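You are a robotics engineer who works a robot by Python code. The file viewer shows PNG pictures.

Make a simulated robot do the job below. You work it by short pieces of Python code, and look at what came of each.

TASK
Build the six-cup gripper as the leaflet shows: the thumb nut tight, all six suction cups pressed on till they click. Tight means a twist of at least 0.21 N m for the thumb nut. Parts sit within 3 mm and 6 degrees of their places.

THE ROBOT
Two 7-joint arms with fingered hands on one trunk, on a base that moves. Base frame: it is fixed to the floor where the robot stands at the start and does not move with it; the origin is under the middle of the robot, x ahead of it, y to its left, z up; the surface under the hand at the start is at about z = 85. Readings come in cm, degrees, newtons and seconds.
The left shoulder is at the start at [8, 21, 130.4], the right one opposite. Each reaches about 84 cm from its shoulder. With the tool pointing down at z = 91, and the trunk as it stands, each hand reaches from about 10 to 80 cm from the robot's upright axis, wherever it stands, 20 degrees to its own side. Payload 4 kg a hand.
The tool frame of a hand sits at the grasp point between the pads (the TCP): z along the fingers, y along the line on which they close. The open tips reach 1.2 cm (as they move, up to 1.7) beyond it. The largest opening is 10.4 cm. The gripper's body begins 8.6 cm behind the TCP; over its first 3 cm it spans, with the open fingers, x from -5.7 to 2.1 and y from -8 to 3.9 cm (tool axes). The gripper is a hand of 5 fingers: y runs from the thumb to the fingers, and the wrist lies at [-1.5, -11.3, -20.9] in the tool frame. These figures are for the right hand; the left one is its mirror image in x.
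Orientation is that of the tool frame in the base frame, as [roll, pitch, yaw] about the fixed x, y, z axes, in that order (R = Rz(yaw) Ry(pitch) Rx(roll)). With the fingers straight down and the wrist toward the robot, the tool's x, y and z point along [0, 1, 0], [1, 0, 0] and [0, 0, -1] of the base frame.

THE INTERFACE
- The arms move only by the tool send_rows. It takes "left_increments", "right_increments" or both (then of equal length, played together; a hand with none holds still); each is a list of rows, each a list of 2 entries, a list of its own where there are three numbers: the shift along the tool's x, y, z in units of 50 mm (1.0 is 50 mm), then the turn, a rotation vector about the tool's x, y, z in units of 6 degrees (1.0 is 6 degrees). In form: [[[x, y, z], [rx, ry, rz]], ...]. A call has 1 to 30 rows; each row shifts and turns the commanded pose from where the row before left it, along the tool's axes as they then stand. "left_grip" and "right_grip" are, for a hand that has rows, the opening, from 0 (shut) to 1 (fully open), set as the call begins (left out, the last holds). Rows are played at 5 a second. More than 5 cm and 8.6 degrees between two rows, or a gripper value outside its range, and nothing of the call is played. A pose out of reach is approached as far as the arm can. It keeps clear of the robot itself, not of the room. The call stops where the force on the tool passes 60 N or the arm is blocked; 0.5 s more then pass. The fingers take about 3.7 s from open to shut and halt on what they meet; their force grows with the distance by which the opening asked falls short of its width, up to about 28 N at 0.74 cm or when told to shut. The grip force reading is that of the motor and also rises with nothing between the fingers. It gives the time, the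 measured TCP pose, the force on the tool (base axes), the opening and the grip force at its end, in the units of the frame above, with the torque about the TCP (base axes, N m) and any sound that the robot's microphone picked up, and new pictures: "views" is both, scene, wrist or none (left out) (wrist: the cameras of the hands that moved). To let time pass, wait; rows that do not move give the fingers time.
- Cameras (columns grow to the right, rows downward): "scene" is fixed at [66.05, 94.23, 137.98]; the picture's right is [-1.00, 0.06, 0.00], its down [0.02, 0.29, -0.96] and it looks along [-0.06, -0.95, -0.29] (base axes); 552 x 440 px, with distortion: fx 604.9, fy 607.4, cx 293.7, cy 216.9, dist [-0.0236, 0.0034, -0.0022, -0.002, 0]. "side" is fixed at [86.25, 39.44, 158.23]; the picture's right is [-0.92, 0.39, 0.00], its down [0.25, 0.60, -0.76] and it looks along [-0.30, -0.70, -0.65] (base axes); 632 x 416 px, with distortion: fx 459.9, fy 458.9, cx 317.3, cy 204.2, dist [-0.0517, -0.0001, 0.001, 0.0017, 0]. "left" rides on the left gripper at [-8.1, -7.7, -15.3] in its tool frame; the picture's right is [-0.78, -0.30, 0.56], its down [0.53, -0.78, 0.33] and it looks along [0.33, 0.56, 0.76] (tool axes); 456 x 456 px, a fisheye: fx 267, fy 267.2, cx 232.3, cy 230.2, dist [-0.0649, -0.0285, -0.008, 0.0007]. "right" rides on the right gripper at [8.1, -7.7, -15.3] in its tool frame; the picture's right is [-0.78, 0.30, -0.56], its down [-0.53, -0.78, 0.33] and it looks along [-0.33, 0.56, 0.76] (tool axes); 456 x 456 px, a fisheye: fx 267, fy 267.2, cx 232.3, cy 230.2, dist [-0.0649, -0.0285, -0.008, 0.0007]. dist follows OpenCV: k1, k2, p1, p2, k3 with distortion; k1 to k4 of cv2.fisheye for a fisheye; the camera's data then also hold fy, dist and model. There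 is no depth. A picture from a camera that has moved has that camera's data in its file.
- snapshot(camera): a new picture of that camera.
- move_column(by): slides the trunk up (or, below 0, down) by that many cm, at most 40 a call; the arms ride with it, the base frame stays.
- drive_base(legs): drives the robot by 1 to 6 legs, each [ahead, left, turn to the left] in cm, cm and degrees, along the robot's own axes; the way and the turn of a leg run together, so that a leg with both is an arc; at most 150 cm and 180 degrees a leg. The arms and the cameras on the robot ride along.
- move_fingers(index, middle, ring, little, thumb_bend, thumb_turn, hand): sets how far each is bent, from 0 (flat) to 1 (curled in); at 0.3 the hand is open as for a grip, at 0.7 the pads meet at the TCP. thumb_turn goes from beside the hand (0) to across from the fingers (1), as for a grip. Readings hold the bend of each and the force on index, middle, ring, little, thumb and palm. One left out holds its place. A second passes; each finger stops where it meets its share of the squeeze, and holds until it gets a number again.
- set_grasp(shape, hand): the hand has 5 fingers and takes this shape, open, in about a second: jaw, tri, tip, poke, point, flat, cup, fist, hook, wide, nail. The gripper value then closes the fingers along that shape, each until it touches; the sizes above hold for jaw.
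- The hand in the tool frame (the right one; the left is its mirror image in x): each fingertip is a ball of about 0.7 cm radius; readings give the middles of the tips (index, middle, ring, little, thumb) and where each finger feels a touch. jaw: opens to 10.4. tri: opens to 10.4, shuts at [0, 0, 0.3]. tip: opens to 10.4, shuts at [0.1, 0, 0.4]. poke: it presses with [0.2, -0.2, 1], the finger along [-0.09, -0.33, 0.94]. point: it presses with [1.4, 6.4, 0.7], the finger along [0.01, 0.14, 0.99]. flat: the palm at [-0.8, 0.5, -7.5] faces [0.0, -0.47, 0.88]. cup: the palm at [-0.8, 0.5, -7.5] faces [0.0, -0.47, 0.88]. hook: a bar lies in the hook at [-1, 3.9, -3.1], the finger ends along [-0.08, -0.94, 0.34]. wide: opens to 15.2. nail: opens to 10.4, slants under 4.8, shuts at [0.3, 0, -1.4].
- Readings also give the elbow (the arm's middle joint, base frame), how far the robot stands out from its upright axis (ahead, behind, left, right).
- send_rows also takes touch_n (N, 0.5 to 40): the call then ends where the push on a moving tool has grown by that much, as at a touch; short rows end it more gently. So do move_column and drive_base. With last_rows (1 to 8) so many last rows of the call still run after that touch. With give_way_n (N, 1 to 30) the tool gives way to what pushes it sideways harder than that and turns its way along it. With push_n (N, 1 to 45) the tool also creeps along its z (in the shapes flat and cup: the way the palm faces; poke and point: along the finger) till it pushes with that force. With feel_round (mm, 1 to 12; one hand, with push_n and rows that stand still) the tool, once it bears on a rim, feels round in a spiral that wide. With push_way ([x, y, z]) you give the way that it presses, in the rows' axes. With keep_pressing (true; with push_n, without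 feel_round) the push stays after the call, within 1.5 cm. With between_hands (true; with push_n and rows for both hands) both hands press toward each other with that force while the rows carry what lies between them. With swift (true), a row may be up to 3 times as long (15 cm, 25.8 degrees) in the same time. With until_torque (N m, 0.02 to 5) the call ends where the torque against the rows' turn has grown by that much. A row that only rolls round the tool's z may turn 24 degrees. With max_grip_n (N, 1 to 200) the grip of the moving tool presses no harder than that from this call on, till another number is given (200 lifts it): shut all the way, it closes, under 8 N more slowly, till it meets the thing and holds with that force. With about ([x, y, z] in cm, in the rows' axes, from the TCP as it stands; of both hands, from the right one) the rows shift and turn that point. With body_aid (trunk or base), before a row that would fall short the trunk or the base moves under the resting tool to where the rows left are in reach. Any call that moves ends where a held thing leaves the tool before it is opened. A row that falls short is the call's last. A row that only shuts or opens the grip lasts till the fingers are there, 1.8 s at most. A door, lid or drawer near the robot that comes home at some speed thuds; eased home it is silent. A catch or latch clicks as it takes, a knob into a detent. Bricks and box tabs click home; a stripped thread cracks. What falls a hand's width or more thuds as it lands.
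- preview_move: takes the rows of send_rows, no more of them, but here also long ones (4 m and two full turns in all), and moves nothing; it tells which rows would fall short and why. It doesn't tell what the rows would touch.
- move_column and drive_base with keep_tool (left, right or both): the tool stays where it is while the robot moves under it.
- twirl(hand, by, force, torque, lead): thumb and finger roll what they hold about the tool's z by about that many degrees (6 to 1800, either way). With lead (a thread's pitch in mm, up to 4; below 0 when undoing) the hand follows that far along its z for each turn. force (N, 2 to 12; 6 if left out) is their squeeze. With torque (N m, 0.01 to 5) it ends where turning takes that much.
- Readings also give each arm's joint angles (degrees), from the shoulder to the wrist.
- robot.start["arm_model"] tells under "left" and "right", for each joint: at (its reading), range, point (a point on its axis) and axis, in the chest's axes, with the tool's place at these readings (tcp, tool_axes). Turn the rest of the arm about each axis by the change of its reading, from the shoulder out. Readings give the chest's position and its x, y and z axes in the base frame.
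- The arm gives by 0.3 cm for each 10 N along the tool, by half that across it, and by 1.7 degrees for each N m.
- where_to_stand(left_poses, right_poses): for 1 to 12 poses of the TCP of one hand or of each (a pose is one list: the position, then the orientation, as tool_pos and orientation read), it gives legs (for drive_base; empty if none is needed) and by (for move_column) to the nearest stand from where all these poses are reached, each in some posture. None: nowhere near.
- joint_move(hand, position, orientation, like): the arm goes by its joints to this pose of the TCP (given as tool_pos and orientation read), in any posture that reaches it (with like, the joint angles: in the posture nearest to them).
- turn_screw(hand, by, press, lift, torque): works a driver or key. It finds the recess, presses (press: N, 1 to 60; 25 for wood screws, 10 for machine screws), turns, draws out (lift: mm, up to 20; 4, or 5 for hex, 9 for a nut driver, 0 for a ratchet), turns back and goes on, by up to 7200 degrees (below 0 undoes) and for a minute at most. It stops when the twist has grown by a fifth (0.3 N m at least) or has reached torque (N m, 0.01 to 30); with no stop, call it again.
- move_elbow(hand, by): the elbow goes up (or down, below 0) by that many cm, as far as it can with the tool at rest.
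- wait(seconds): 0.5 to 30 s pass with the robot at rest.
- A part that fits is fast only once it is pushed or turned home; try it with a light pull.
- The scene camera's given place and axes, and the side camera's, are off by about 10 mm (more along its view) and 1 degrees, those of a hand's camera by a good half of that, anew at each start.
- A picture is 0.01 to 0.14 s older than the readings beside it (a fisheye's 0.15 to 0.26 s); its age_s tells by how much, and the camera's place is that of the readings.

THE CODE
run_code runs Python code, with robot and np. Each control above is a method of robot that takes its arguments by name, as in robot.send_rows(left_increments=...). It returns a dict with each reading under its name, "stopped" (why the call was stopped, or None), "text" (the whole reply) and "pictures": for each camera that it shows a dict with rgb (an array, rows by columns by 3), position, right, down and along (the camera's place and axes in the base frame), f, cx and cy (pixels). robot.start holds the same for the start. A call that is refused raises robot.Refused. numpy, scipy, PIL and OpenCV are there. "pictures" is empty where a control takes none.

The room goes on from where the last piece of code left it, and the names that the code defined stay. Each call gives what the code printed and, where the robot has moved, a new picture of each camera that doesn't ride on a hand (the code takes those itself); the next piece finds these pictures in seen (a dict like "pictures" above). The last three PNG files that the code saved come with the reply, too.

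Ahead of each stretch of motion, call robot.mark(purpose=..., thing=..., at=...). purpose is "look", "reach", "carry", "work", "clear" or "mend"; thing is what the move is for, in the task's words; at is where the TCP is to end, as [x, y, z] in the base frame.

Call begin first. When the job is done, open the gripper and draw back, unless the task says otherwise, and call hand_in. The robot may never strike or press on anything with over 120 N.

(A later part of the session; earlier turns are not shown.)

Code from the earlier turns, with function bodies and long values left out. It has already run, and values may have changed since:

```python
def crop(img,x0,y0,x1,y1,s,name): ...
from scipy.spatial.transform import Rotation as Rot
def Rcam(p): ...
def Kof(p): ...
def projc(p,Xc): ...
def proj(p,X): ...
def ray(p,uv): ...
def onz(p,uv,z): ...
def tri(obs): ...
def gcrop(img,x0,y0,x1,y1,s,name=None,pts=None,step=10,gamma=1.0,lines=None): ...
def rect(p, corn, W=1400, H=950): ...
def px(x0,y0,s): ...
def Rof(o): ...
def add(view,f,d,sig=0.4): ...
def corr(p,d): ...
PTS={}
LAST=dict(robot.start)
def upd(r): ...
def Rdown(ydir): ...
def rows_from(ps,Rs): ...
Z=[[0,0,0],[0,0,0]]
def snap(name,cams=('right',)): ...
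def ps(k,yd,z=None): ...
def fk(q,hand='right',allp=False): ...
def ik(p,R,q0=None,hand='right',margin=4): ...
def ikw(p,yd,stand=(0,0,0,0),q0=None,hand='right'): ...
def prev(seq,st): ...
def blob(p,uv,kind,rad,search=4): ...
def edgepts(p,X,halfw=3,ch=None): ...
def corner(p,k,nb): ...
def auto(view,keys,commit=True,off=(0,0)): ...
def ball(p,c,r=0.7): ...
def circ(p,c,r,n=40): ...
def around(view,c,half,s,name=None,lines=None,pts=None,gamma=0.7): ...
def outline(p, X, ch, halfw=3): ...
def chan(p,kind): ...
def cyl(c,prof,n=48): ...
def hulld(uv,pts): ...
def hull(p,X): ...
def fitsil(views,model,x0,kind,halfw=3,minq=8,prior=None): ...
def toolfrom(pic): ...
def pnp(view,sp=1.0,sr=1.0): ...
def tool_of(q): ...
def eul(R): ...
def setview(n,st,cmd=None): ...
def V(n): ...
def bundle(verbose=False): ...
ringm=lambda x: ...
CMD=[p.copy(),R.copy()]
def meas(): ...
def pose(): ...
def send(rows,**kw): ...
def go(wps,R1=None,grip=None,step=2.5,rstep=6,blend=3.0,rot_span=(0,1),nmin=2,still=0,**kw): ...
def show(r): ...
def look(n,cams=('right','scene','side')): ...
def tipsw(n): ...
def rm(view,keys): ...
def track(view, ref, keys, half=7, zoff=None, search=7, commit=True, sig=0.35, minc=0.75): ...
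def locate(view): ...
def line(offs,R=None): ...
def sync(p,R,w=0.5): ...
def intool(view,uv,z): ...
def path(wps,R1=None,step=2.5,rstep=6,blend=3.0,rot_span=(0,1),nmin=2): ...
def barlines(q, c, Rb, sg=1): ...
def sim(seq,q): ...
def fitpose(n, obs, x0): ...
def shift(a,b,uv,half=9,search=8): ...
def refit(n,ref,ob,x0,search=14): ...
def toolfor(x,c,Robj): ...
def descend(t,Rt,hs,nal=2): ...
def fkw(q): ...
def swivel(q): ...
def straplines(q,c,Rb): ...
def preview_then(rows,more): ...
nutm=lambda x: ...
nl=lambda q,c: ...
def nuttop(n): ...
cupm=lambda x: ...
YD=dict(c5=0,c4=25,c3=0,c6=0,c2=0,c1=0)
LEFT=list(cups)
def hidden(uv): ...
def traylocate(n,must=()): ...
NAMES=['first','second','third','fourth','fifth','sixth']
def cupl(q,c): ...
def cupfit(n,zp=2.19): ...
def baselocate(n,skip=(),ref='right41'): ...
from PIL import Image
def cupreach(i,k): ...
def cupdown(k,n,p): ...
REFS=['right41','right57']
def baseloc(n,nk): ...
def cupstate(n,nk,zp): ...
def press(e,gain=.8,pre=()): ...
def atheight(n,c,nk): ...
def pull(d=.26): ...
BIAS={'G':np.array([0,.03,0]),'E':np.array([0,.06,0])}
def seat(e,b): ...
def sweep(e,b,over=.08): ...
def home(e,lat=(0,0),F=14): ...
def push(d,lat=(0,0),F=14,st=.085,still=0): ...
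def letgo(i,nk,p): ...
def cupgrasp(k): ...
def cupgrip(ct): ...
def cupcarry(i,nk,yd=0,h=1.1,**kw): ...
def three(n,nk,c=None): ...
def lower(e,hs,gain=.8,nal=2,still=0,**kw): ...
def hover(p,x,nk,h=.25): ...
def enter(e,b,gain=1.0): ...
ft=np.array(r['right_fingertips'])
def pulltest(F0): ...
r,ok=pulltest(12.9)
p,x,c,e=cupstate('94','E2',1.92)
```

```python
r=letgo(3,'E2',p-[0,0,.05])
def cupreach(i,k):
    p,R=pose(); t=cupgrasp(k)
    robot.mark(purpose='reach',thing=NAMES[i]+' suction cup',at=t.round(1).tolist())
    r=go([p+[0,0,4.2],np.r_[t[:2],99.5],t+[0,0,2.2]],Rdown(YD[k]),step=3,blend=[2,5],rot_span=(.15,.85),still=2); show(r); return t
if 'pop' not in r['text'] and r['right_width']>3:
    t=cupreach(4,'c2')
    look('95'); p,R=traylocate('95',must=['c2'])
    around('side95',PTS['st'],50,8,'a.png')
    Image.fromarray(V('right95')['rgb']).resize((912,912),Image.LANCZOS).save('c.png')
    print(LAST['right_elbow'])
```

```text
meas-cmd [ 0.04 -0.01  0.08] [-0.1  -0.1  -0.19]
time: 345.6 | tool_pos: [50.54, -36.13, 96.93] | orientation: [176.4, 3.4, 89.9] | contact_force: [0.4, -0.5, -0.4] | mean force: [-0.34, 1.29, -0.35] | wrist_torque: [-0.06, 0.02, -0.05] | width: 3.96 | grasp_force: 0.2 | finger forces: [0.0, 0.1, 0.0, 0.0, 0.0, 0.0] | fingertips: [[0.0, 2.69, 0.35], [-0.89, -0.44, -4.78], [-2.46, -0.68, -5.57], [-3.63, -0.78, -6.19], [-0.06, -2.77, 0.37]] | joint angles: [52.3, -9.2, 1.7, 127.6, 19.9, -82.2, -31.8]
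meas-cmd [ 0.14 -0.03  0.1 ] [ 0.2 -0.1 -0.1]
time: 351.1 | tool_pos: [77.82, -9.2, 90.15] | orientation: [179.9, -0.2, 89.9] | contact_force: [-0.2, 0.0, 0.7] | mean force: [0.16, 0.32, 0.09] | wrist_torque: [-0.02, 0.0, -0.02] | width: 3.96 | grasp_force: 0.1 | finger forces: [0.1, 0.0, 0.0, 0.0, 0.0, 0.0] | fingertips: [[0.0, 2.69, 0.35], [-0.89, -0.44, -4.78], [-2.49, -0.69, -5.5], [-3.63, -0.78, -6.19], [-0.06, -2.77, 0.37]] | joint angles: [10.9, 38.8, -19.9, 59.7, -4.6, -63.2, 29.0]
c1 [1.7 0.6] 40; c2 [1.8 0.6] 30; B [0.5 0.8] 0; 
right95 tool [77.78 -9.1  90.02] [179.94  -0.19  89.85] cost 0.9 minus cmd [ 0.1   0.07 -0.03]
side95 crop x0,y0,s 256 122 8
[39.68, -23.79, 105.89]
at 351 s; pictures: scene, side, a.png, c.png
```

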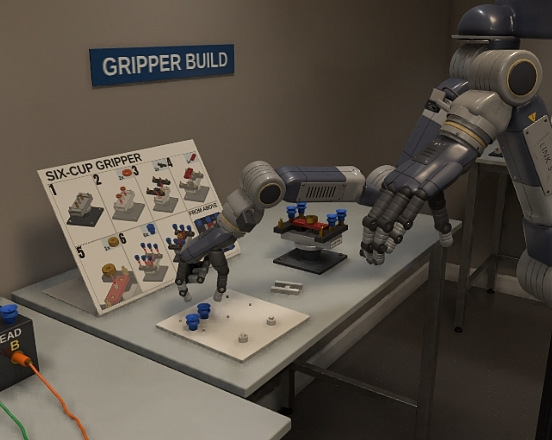

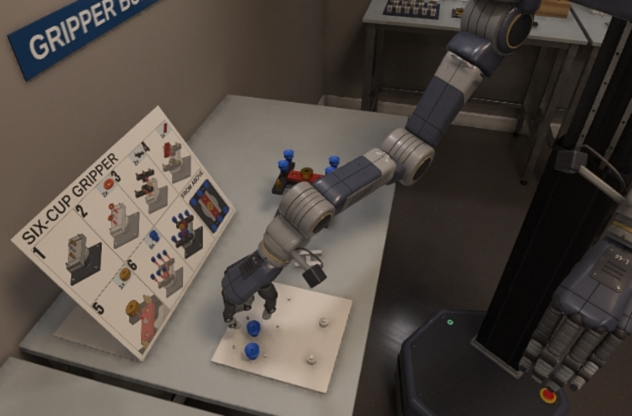

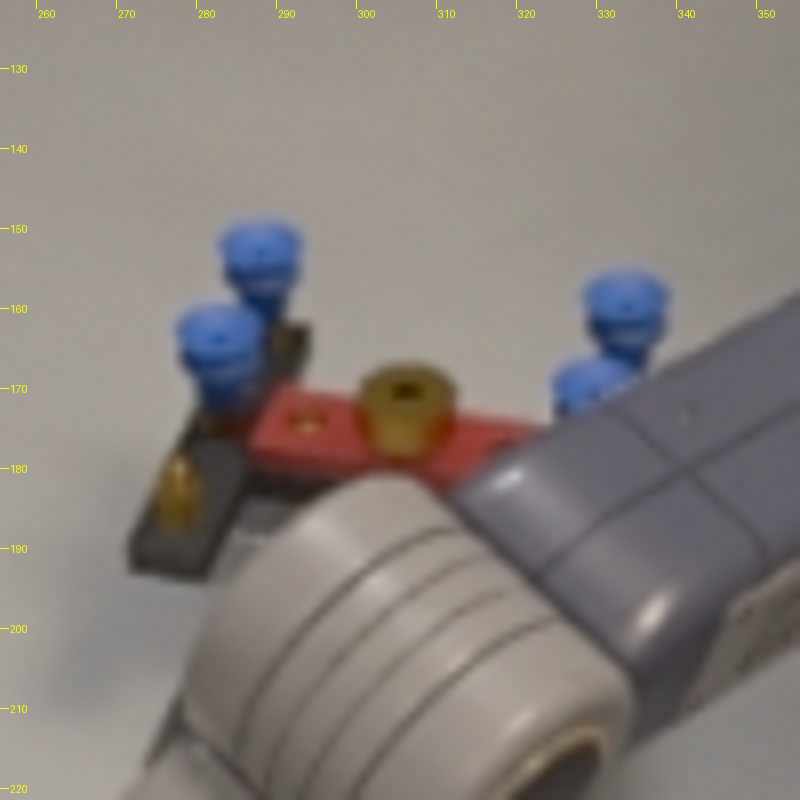

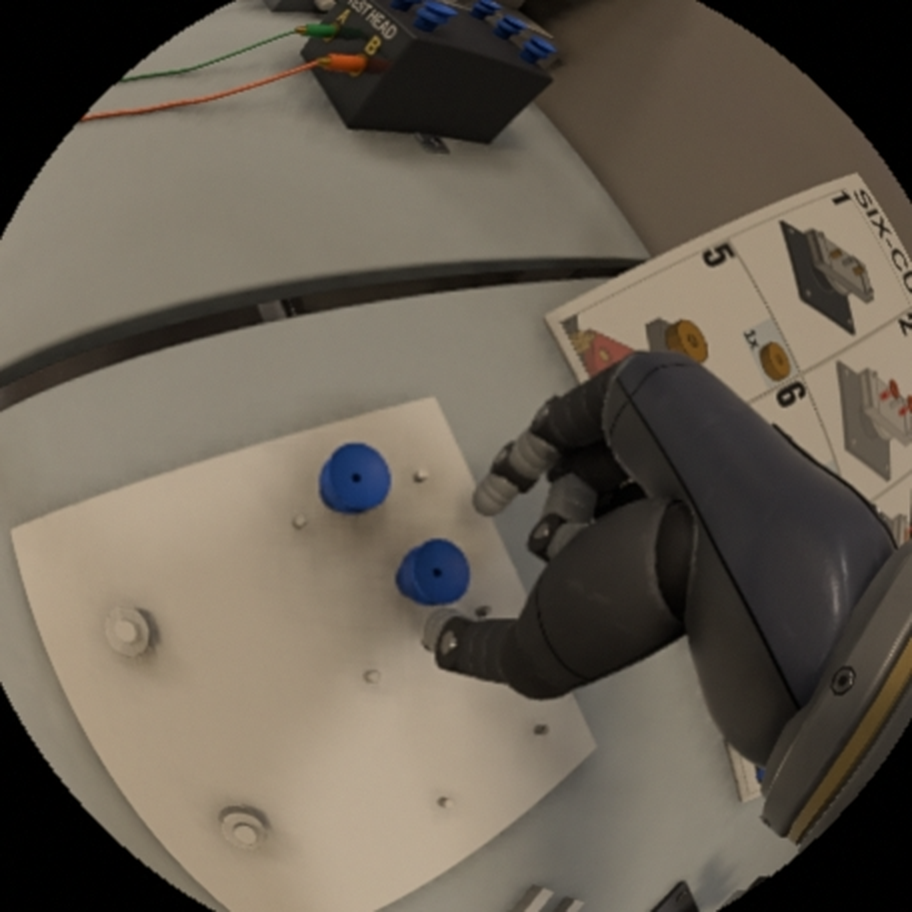

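```python
def cupgrasp(k): return np.r_[PTS[k][:2],87.83]-Rdown(YD[k])@[0.05,-.1,0]
def cupdown(k,n,p):
    CMD[0]+=(p-CMD[0])*.7
    r=go([cupgrasp(k)],Rdown(YD[k]),step=.8,grip=.33,still=1); show(r)
    look(n); p,R=traylocate(n,must=[k])
    ct=R.T@(PTS[k]-p); print('cup dot in tool',ct.round(2)); return ct,r
def cupgrip(ct):
    d=np.array([ct[0]-.05,ct[1]+.1,(ct[2]-.1)*.7])*.8
    if np.linalg.norm(d)<.09: r=send([Z],right_grip=0,max_grip_n=14)
    else: r=send([[list(d/5),[0,0,0]]]+[Z]*6,right_grip=0,max_grip_n=14)
    show(r); return r
ct,r=cupdown('c2','96',p)
if abs(ct[0]-.05)<.3 and abs(ct[1]+.1)<.3 and abs(ct[2]-.1)<.3 and not r['stopped']:
    r=cupgrip(ct)
    HC=np.array([.1,-.08,2.05])
    look('97'); p,R=traylocate('97'); x=cupfit('97',2.1)
    around('side97',PTS['c2'],40,9,'a.png'); around('scene97',PTS['c2'],40,9,'b.png'); around('right97',PTS['c2'],60,6,'c.png')
```

```text
meas-cmd [-0.14 -0.2   0.16] [ 0.1 -0.1 -0. ]
time: 352.4 | tool_pos: [77.54, -9.34, 87.99] | orientation: [179.9, -0.1, 90.0] | contact_force: [0.5, -0.2, 0.9] | wrist_torque: [-0.01, 0.01, -0.02] | width: 3.45 | grasp_force: 0.0 | finger forces: [0.0, 0.0, 0.0, 0.1, 0.0, 0.1] | fingertips: [[0.12, 2.4, 0.38], [-0.95, -0.4, -4.62], [-2.49, -0.69, -5.5], [-3.71, -0.88, -6.2], [-0.02, -2.53, 0.26]] | joint angles: [10.8, 37.8, -19.9, 56.8, -5.3, -59.5, 29.8]
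c1 [1.  2.8] 46; c2 [1.3 2.7] 28; 
right96 tool [77.69 -9.15 87.9 ] [179.86  -0.13  89.91] cost 1.7 minus cmd [ 0.01 -0.01  0.07]
cup dot in tool [ 0.06 -0.11  0.16]
meas-cmd [-0.13 -0.21  0.18] [ 0.2 -0.1 -0.1]
time: 353.9 | tool_pos: [77.55, -9.35, 88.01] | orientation: [179.9, -0.2, 89.9] | contact_force: [0.7, 0.1, 0.2] | mean force: [-0.11, 0.04, -0.03] | wrist_torque: [-0.02, -0.02, 0.0] | width: 1.88 | grasp_force: 13.9 | finger forces: [12.7, 0.0, 0.0, 0.0, 12.8, 0.1] | fingertips: [[-0.05, 1.69, 0.41], [-0.92, -0.42, -5.31], [-2.48, -0.65, -6.04], [-3.54, -0.83, -6.77], [0.06, -1.5, 0.26]] | touch: [[-0.04, 1.43, 0.27], -, -, -, [0.09, -1.02, 0.37]] | joint angles: [10.8, 37.8, -19.9, 56.8, -5.3, -59.5, 29.8]
c1 [0.8 2.3] 42; 
right97 tool [77.66 -9.19 87.96] [179.85  -0.18  89.86] cost 1.0 minus cmd [-0.02 -0.05  0.13]
cup bottom in tool [ 0.12 -0.03  2.08  6.85 -1.26] [35, 8, 11]
side97 crop x0,y0,s 213 287 9
scene97 crop x0,y0,s 163 267 9
right97 crop x0,y0,s 173 219 6
at 354 s; pictures: scene, side, a.png, b.png, c.png
```

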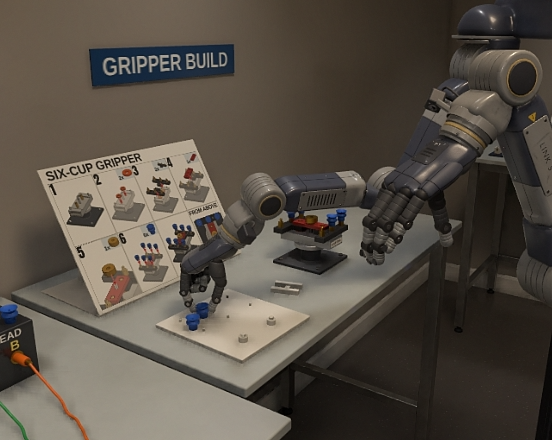

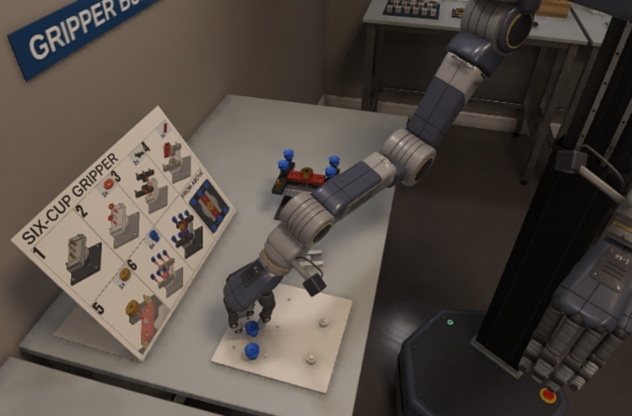

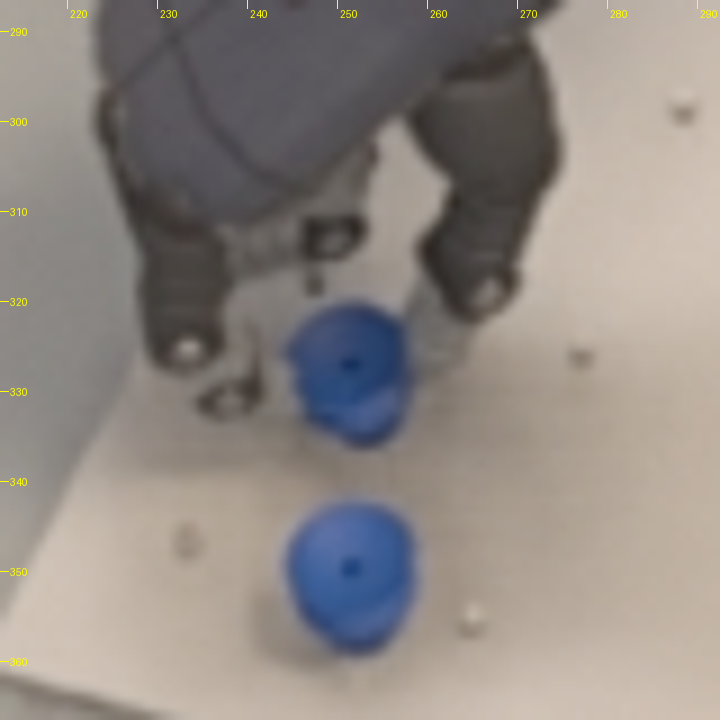

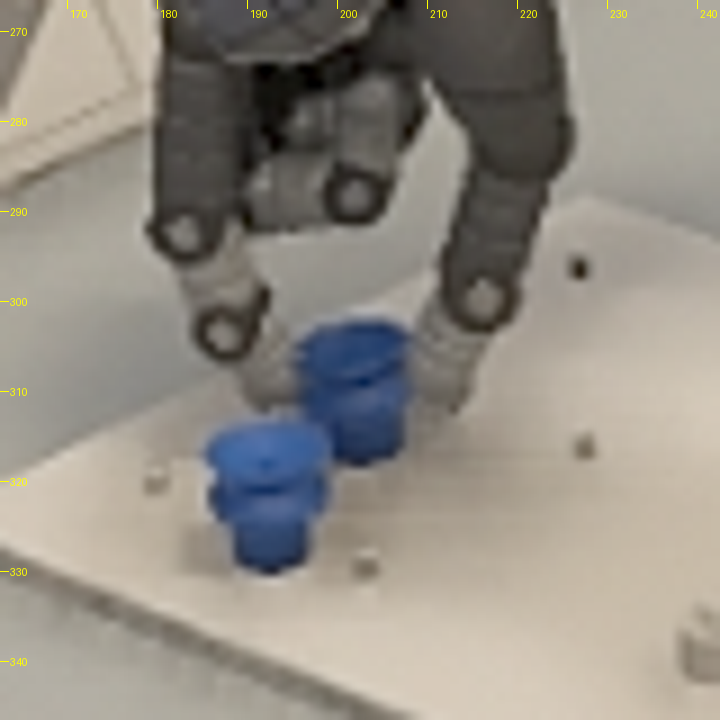

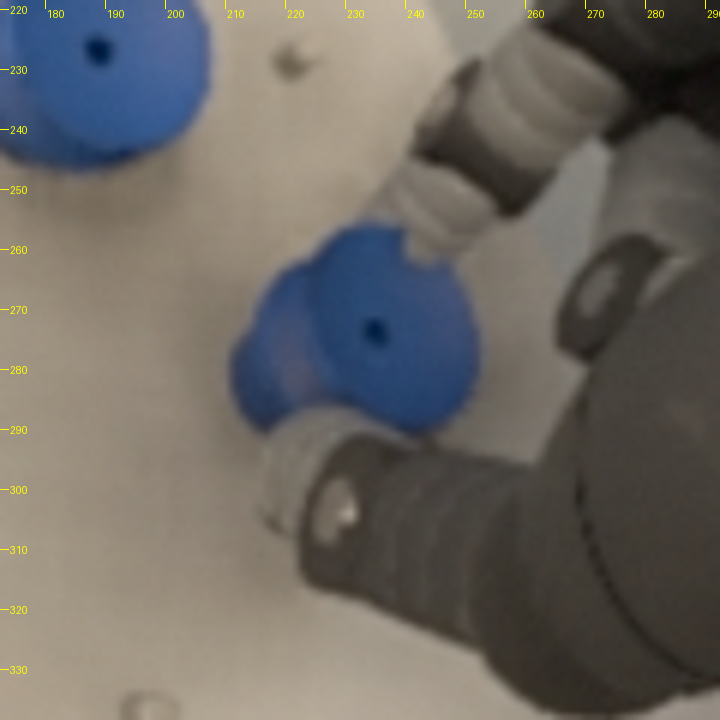

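```python
def Rcomp(x):
    tl=np.array([x[3]-.1,x[4]-.4,0]); tl*=(np.linalg.norm(tl)>1.8)*.95
    return Rdown(0)@Rot.from_rotvec(-np.radians(tl)).as_matrix()
def cupcarry(i,nk,Rt,h=1.1,**kw):
    p,R=pose(); t=PTS[nk]+BIAS[nk[0]]+[0,0,h]-Rt@HC
    robot.mark(purpose='carry',thing=NAMES[i]+' suction cup',at=(t-[0,0,h]).round(1).tolist())
    r=go([np.r_[p[:2],100.6],t+[0,0,2.2],t],Rt,step=3.0,blend=[5,1.5],rot_span=(.1,.8),still=2,**kw); show(r); return t
LEFT.remove('c2')
HC=x[:3].copy(); HC0=HC.copy()
BIAS['G']=np.array([-.05,.03,0])
t=cupcarry(4,'G1',Rcomp(np.r_[x[:3],6.,0]))
p,x,c,e=cupstate('98','G1',2.08); three('98','G1')
```

```text
meas-cmd [ 0.03 -0.11  0.13] [0.02 0.11 0.08]
time: 359.3 | tool_pos: [62.03, -39.24, 98.89] | orientation: [174.5, -0.4, 90.1] | contact_force: [0.1, 0.1, -0.1] | mean force: [-0.16, 0.33, -0.02] | wrist_torque: [0.01, 0.02, 0.02] | width: 1.85 | grasp_force: 14.6 | finger forces: [13.1, 0.0, 0.0, 0.1, 13.2, 0.0] | fingertips: [[-0.05, 1.69, 0.41], [-0.82, -0.16, -5.9], [-2.52, -0.48, -6.46], [-3.71, -0.54, -7.03], [0.04, -1.64, 0.26]] | touch: [[-0.03, 1.33, 0.27], -, -, -, [0.03, -1.12, 0.39]] | joint angles: [51.2, 15.1, -2.1, 107.7, 20.4, -84.6, -24.3]
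pN [ 0.5 -0.5] 0.78; pF [ 0.8 -0.2] 0.81; st [1.8 0. ] 0.81; dN [0.8 0.2] 0.94; E1 [ 0.  -0.5] 0.72; D [ 0.5 -0.2] 0.99; A [0.2 0. ] 0.99; 
right98 tool [ 61.95 -39.19  98.84] [174.57  -0.4   90.03] cost 0.4 minus cmd [-0.05 -0.06  0.08]
cup bottom in tool [ 0.12 -0.16  2.03  5.82 -0.8 ] [33, 12, 12]
cup minus nipple [-0.24 -0.03  1.22]
side98 crop x0,y0,s 247 146 12
scene98 crop x0,y0,s 250 184 12
right98 crop x0,y0,s 173 237 8
at 359 s; pictures: scene, side, a.png, b.png, c.png
```

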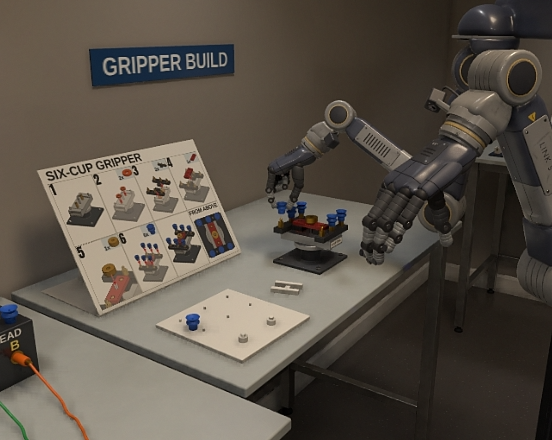

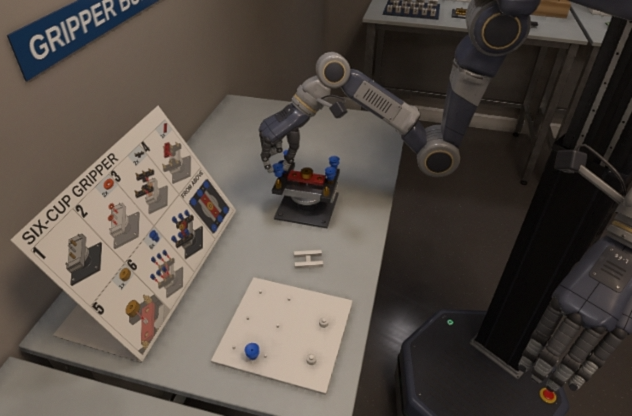

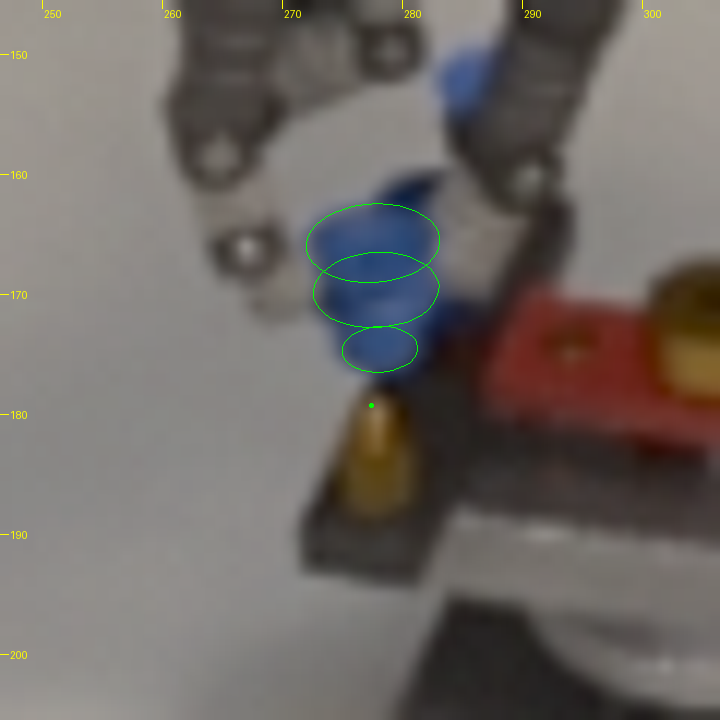

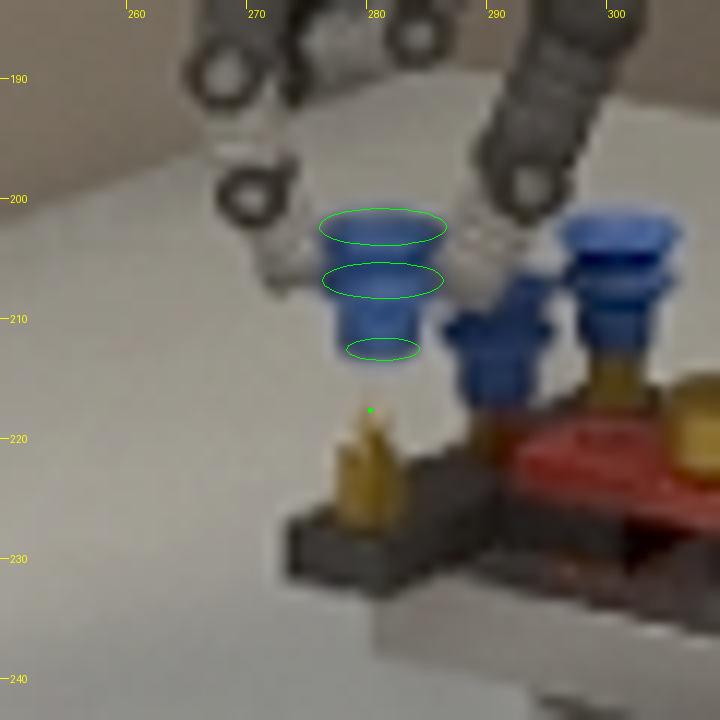

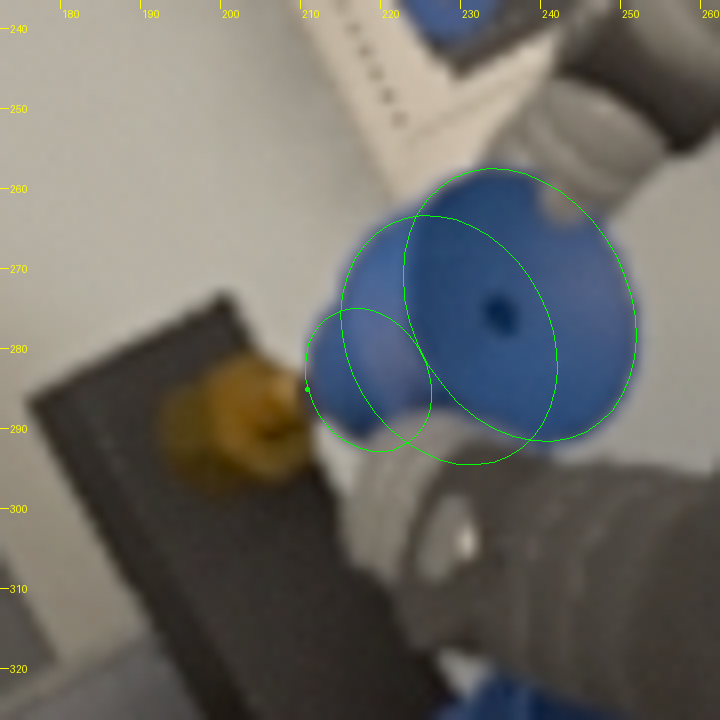

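```python
REFS.append('right98'); BIAS['G']=np.array([-.09,.03,0])
robot.mark(purpose='work',thing='fifth suction cup',at=(p-e-[0,0,.85]).round(1).tolist())
r=lower(e-BIAS['G'],[.95,.65,.42,.28],gain=.85,nal=3,still=2); show(r)
p,x,c,e=cupstate('99','G1',2.05); three('99','G1')
```

```text
meas-cmd [-0.12 -0.12 -0.07] [0.02 0.11 0.08]
time: 360.6 | tool_pos: [62.01, -39.2, 97.75] | orientation: [174.5, -0.4, 90.1] | contact_force: [-0.5, 0.9, -0.8] | mean force: [0.01, 0.18, -0.09] | wrist_torque: [-0.01, 0.02, 0.02] | width: 1.85 | grasp_force: 14.0 | finger forces: [13.1, 0.0, 0.0, 0.1, 13.1, 0.0] | fingertips: [[-0.05, 1.69, 0.41], [-0.82, -0.16, -5.9], [-2.52, -0.48, -6.46], [-3.71, -0.54, -7.03], [0.04, -1.64, 0.26]] | touch: [[-0.02, 1.36, 0.29], -, -, -, [0.05, -1.14, 0.39]] | joint angles: [51.0, 14.1, -2.1, 106.4, 20.3, -82.4, -24.8]
pN [-0.5  0.8] 0.94; pF [-0.2  1. ] 0.97; st [-0.8  1. ] 0.73; dF [-0.2  0.8] 0.98; dN [-0.2  0.8] 0.99; E1 [-0.5  1. ] 0.98; D [-0.2  0. ] 0.99; A [-0.2  0. ] 0.99; 
right99 tool [ 62.19 -39.16  97.81] [174.57  -0.4   90.03] cost 0.8 minus cmd [ 0.07 -0.08 -0.01]
cup bottom in tool [ 0.13 -0.15  2.01  5.39 -0.91] [33, 12, 12]
cup minus nipple [0.02 0.01 0.2 ]
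side99 crop x0,y0,s 247 146 12
scene99 crop x0,y0,s 250 184 12
right99 crop x0,y0,s 180 236 8
at 361 s; pictures: scene, side, a.png, b.png, c.png
```

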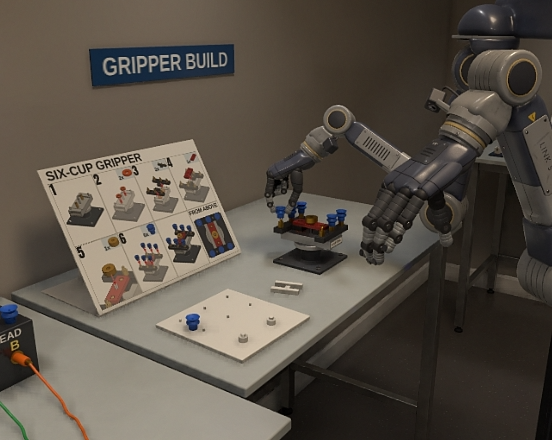

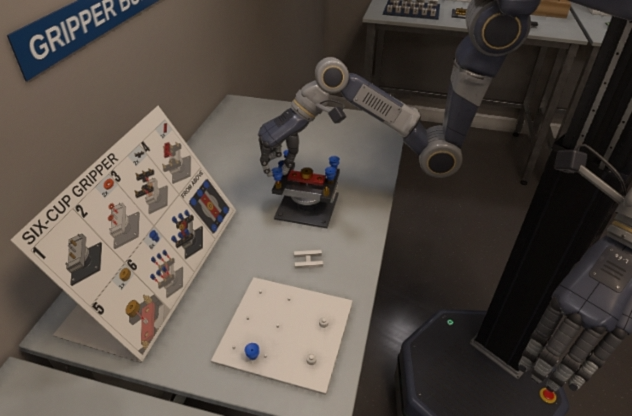

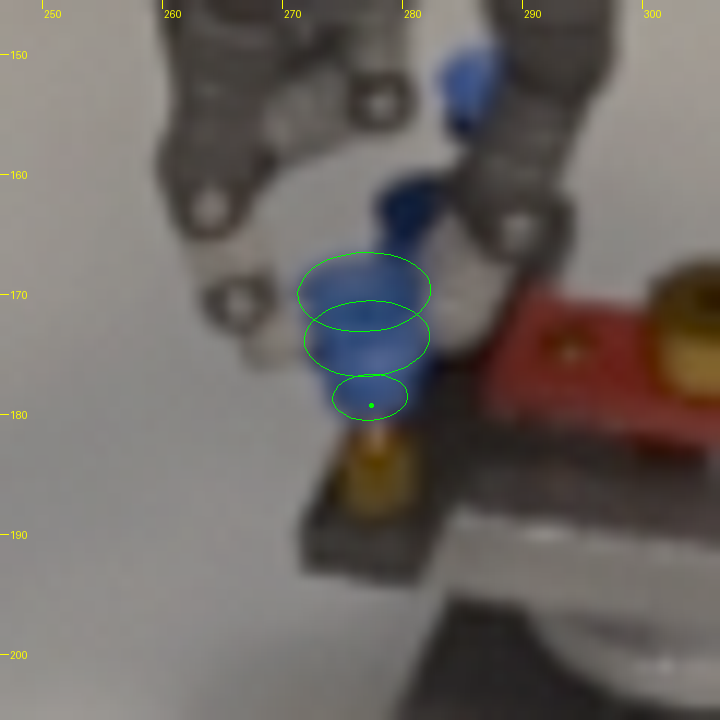

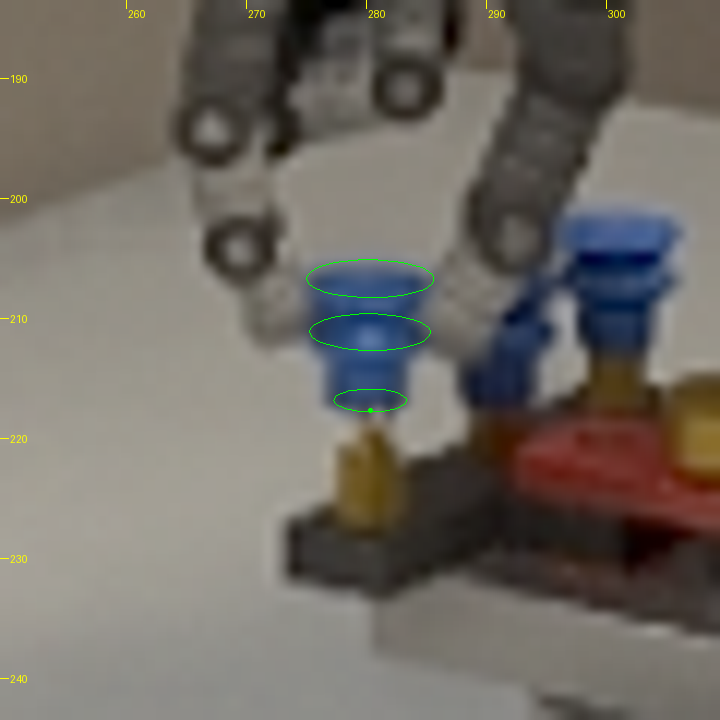

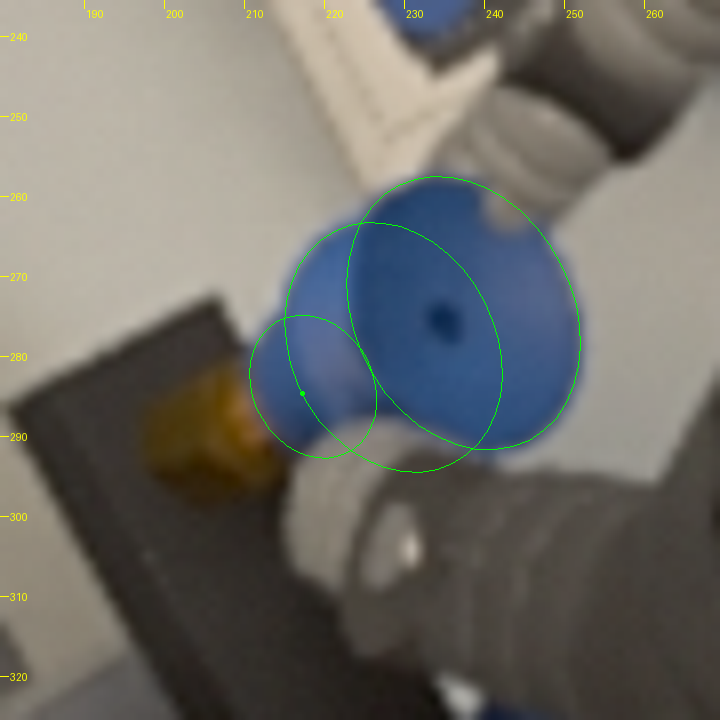

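```python
r=enter(e,BIAS['G'],gain=.9)
p,x,c,e=cupstate('100','G1',2.03); three('100','G1')
```

```text
meas-cmd [0.1  0.06 0.12] [ 0.02  0.11 -0.02]
time: 363.3 | tool_pos: [62.13, -39.0, 97.18] | orientation: [174.5, -0.4, 90.0] | contact_force: [-0.5, -0.4, 0.6] | wrist_torque: [0.0, 0.0, 0.01] | width: 1.85 | grasp_force: 13.7 | finger forces: [13.0, 0.0, 0.0, 0.0, 13.6, 0.1] | fingertips: [[-0.05, 1.69, 0.41], [-0.82, -0.16, -5.9], [-2.52, -0.48, -6.46], [-3.71, -0.54, -7.03], [-0.1, -1.57, 0.32]] | touch: [[0.0, 1.36, 0.33], -, -, -, [-0.02, -1.1, 0.37]] | joint angles: [50.8, 13.0, -2.2, 106.0, 20.2, -80.9, -25.2]
pN [-0.5  0. ] 0.86; pF [ 0.  -0.2] 0.98; st [-0.2 -0.2] 0.82; dN [-0.8 -0.2] 0.99; E1 [-1.  -0.5] 0.97; D [ 0.  -0.8] 0.99; A [ 0.2 -0.5] 0.99; 
right100 tool [ 62.1  -39.08  97.08] [174.59  -0.45  89.99] cost 0.8 minus cmd [ 0.07 -0.02  0.02]
cup bottom in tool [ 0.07 -0.13  2.04  5.33 -1.75] [33, 12, 11]
cup minus nipple [-0.05  0.03 -0.56]
side100 crop x0,y0,s 247 146 12
scene100 crop x0,y0,s 250 184 12
right100 crop x0,y0,s 187 233 8
at 363 s; pictures: scene, side, a.png, b.png, c.png
```

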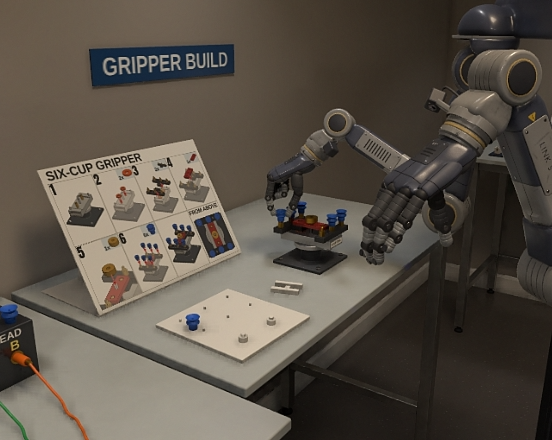

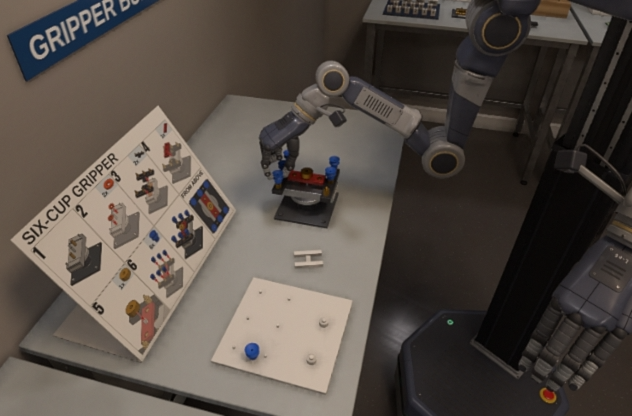

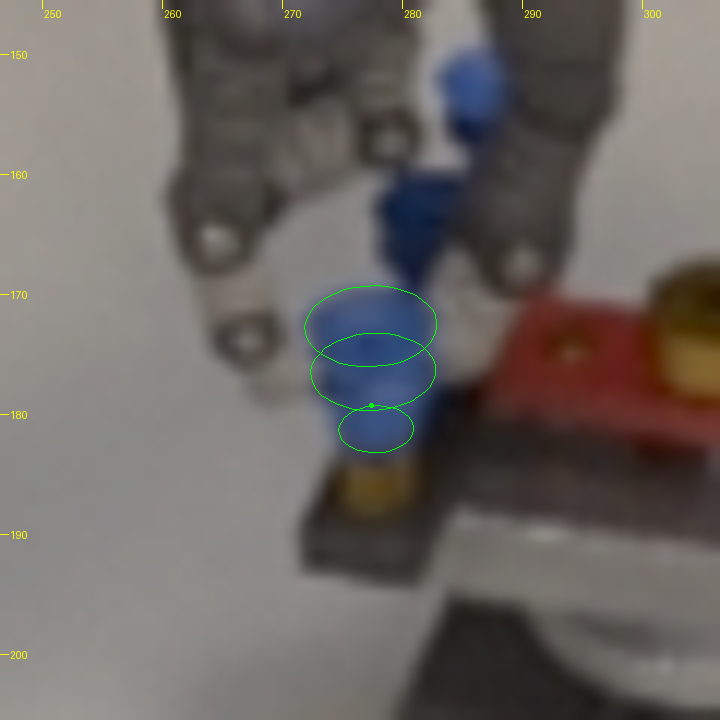

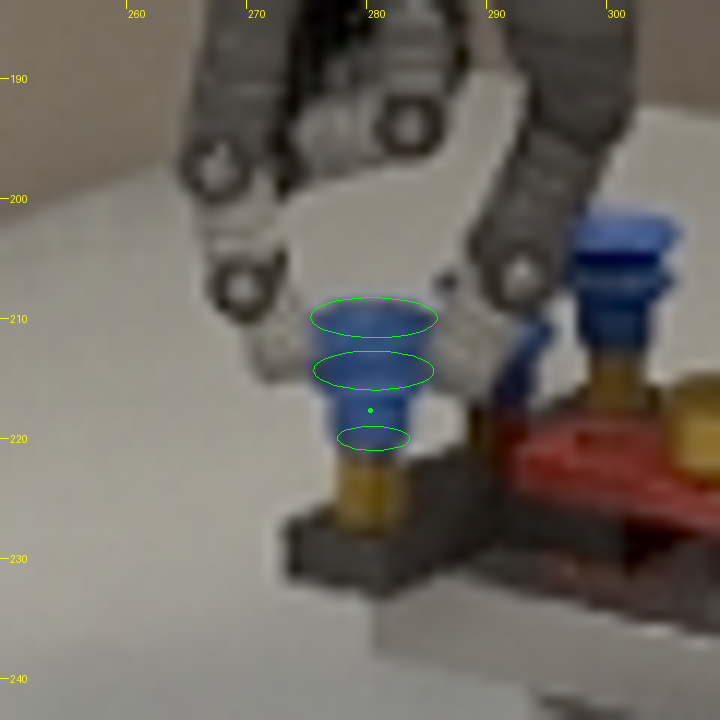

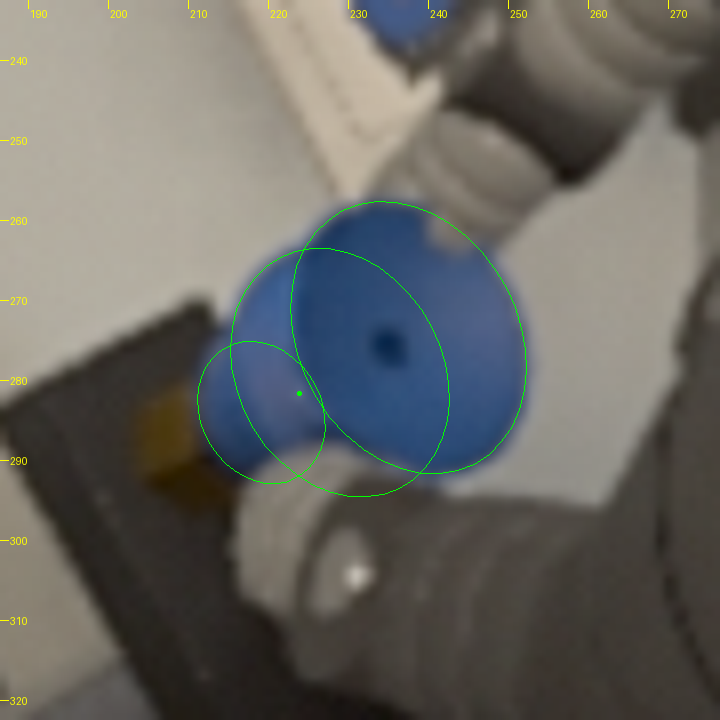

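```python
def steady(r,x):
    ft=np.array(r['right_fingertips']); return x[0]>.06 and x[0]<.5 and abs(ft[0,0]-ft[4,0])<.6 and r['right_width']>1.3
r=send(line([[0,-.05,-.04],[0,-.1,-.08],[0,-.1,-.12]])+[Z]*2,max_grip_n=20); show(r)
p,x,c,e=cupstate('101','G1',2.03); three('101','G1')
if steady(r,x):
    r=push(.5)
    p,x,c,e=cupstate('102','G1',2.03); three('102','G1')
    if steady(r,x) and 'snap' not in r['text']:
        F=r['right_contact_force']
        r=push(.6,(0,-.03 if x[0]<.2 else 0),F=max(4,14.5-F[2]),st=.075)
        p,x,c,e=cupstate('103','G1',2.0); three('103','G1')
```

```text
meas-cmd [-0.08 -0.22  0.03] [-0.08  0.11 -0.12]
time: 364.8 | tool_pos: [61.95, -39.38, 96.97] | orientation: [174.5, -0.3, 89.9] | contact_force: [-0.1, -2.3, 0.4] | mean force: [0.83, -2.48, 0.49] | wrist_torque: [-0.03, 0.0, -0.02] | width: 1.86 | grasp_force: 20.0 | finger forces: [18.9, 0.1, 0.0, 0.0, 18.7, 0.0] | fingertips: [[0.39, 1.66, 0.39], [-0.82, -0.16, -5.9], [-2.56, -0.42, -6.54], [-3.71, -0.54, -7.03], [0.36, -1.5, 0.26]] | touch: [[0.37, 1.3, 0.4], -, -, -, [0.28, -1.08, 0.34]] | joint angles: [51.1, 12.8, -1.9, 105.8, 20.4, -80.5, -25.8]
pN [-0.2  1. ] 0.96; pF [0.  0.8] 0.97; st [0. 1.] 0.89; dN [-0.5  0.8] 0.99; E1 [-0.5  1. ] 0.97; D [-0.2  0.2] 1.0; A [-0.2  0.2] 0.99; 
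right101 tool [ 62.06 -39.39  96.86] [174.48  -0.32  89.87] cost 0.6 minus cmd [ 0.03 -0.23 -0.08]
cup bottom in tool [ 0.43 -0.02  1.99  1.95 -1.36] [40, 11, 12]
cup minus nipple [ 0.01  0.08 -0.71]
side101 crop x0,y0,s 247 146 12
scene101 crop x0,y0,s 250 184 12
right101 crop x0,y0,s 185 230 8
meas-cmd [ 0.03 -0.31  0.39] [-0.28 -0.19 -0.12]
time: 366.1 | tool_pos: [62.06, -39.47, 96.83] | orientation: [174.2, -0.1, 89.9] | contact_force: [0.6, -3.8, 5.4] | wrist_torque: [0.0, 0.0, -0.04] | width: 1.86 | grasp_force: 19.9 | finger forces: [20.1, 0.1, 0.1, 0.0, 19.2, 0.0] | fingertips: [[0.39, 1.66, 0.39], [-0.82, -0.16, -5.9], [-2.56, -0.42, -6.54], [-3.71, -0.54, -7.03], [0.36, -1.5, 0.26]] | touch: [[0.44, 1.3, 0.37], -, -, -, [0.31, -0.92, 0.3]] | joint angles: [51.1, 12.5, -1.9, 105.7, 20.4, -80.0, -26.0]
pN [1.2 1.5] 0.96; pF [1.  1.2] 0.94; st [1.  1.5] 0.86; dN [1.2 1.2] 0.99; E1 [1.2 1.8] 0.97; D [0.8 0.2] 0.99; A [0.5 0. ] 0.99; 
right102 tool [ 62.05 -39.33  96.79] [174.21  -0.17  89.89] cost 1.6 minus cmd [ 0.02 -0.17  0.35]
cup bottom in tool [ 0.37 -0.02  1.97  2.95 -0.76] [39, 11, 12]
cup minus nipple [ 0.01  0.07 -0.77]
side102 crop x0,y0,s 247 146 12
scene102 crop x0,y0,s 250 184 12
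right102 crop x0,y0,s 186 230 8
meas-cmd [ 0.02 -0.36  0.84] [-0.18 -0.49 -0.22]
time: 367.9 | tool_pos: [62.05, -39.52, 96.68] | orientation: [173.9, -0.2, 89.8] | contact_force: [0.3, -5.5, 12.6] | wrist_torque: [-0.01, -0.03, -0.04] | width: 1.95 | grasp_force: 19.9 | finger forces: [20.5, 0.1, 0.1, 0.0, 20.9, 0.0] | fingertips: [[0.51, 1.64, 0.37], [-0.82, -0.16, -5.9], [-2.56, -0.42, -6.54], [-3.71, -0.54, -7.03], [0.36, -1.5, 0.26]] | touch: [[0.46, 1.34, 0.34], -, -, -, [0.34, -1.01, 0.25]] | joint angles: [51.0, 12.2, -1.8, 105.4, 20.5, -79.1, -26.2] | heard: snap
pN [1.8 0.8] 0.95; pF [1.2 0.2] 0.85; st [1.8 1. ] 0.87; dN [1.5 0.8] 0.99; E1 [1.5 1. ] 0.96; D [ 0.8 -0.2] 0.99; A [ 0.5 -0.2] 0.99; 
right103 tool [ 62.05 -39.4   96.57] [173.96  -0.16  89.76] cost 0.9 minus cmd [ 0.02 -0.24  0.73]
cup bottom in tool [ 0.43 -0.05  1.88  4.18 -0.42] [42, 11, 12]
cup minus nipple [-0.02  0.06 -0.9 ]
side103 crop x0,y0,s 247 146 12
scene103 crop x0,y0,s 250 184 12
right103 crop x0,y0,s 188 228 8
at 368 s; pictures: scene, side, a.png, b.png, c.png
```

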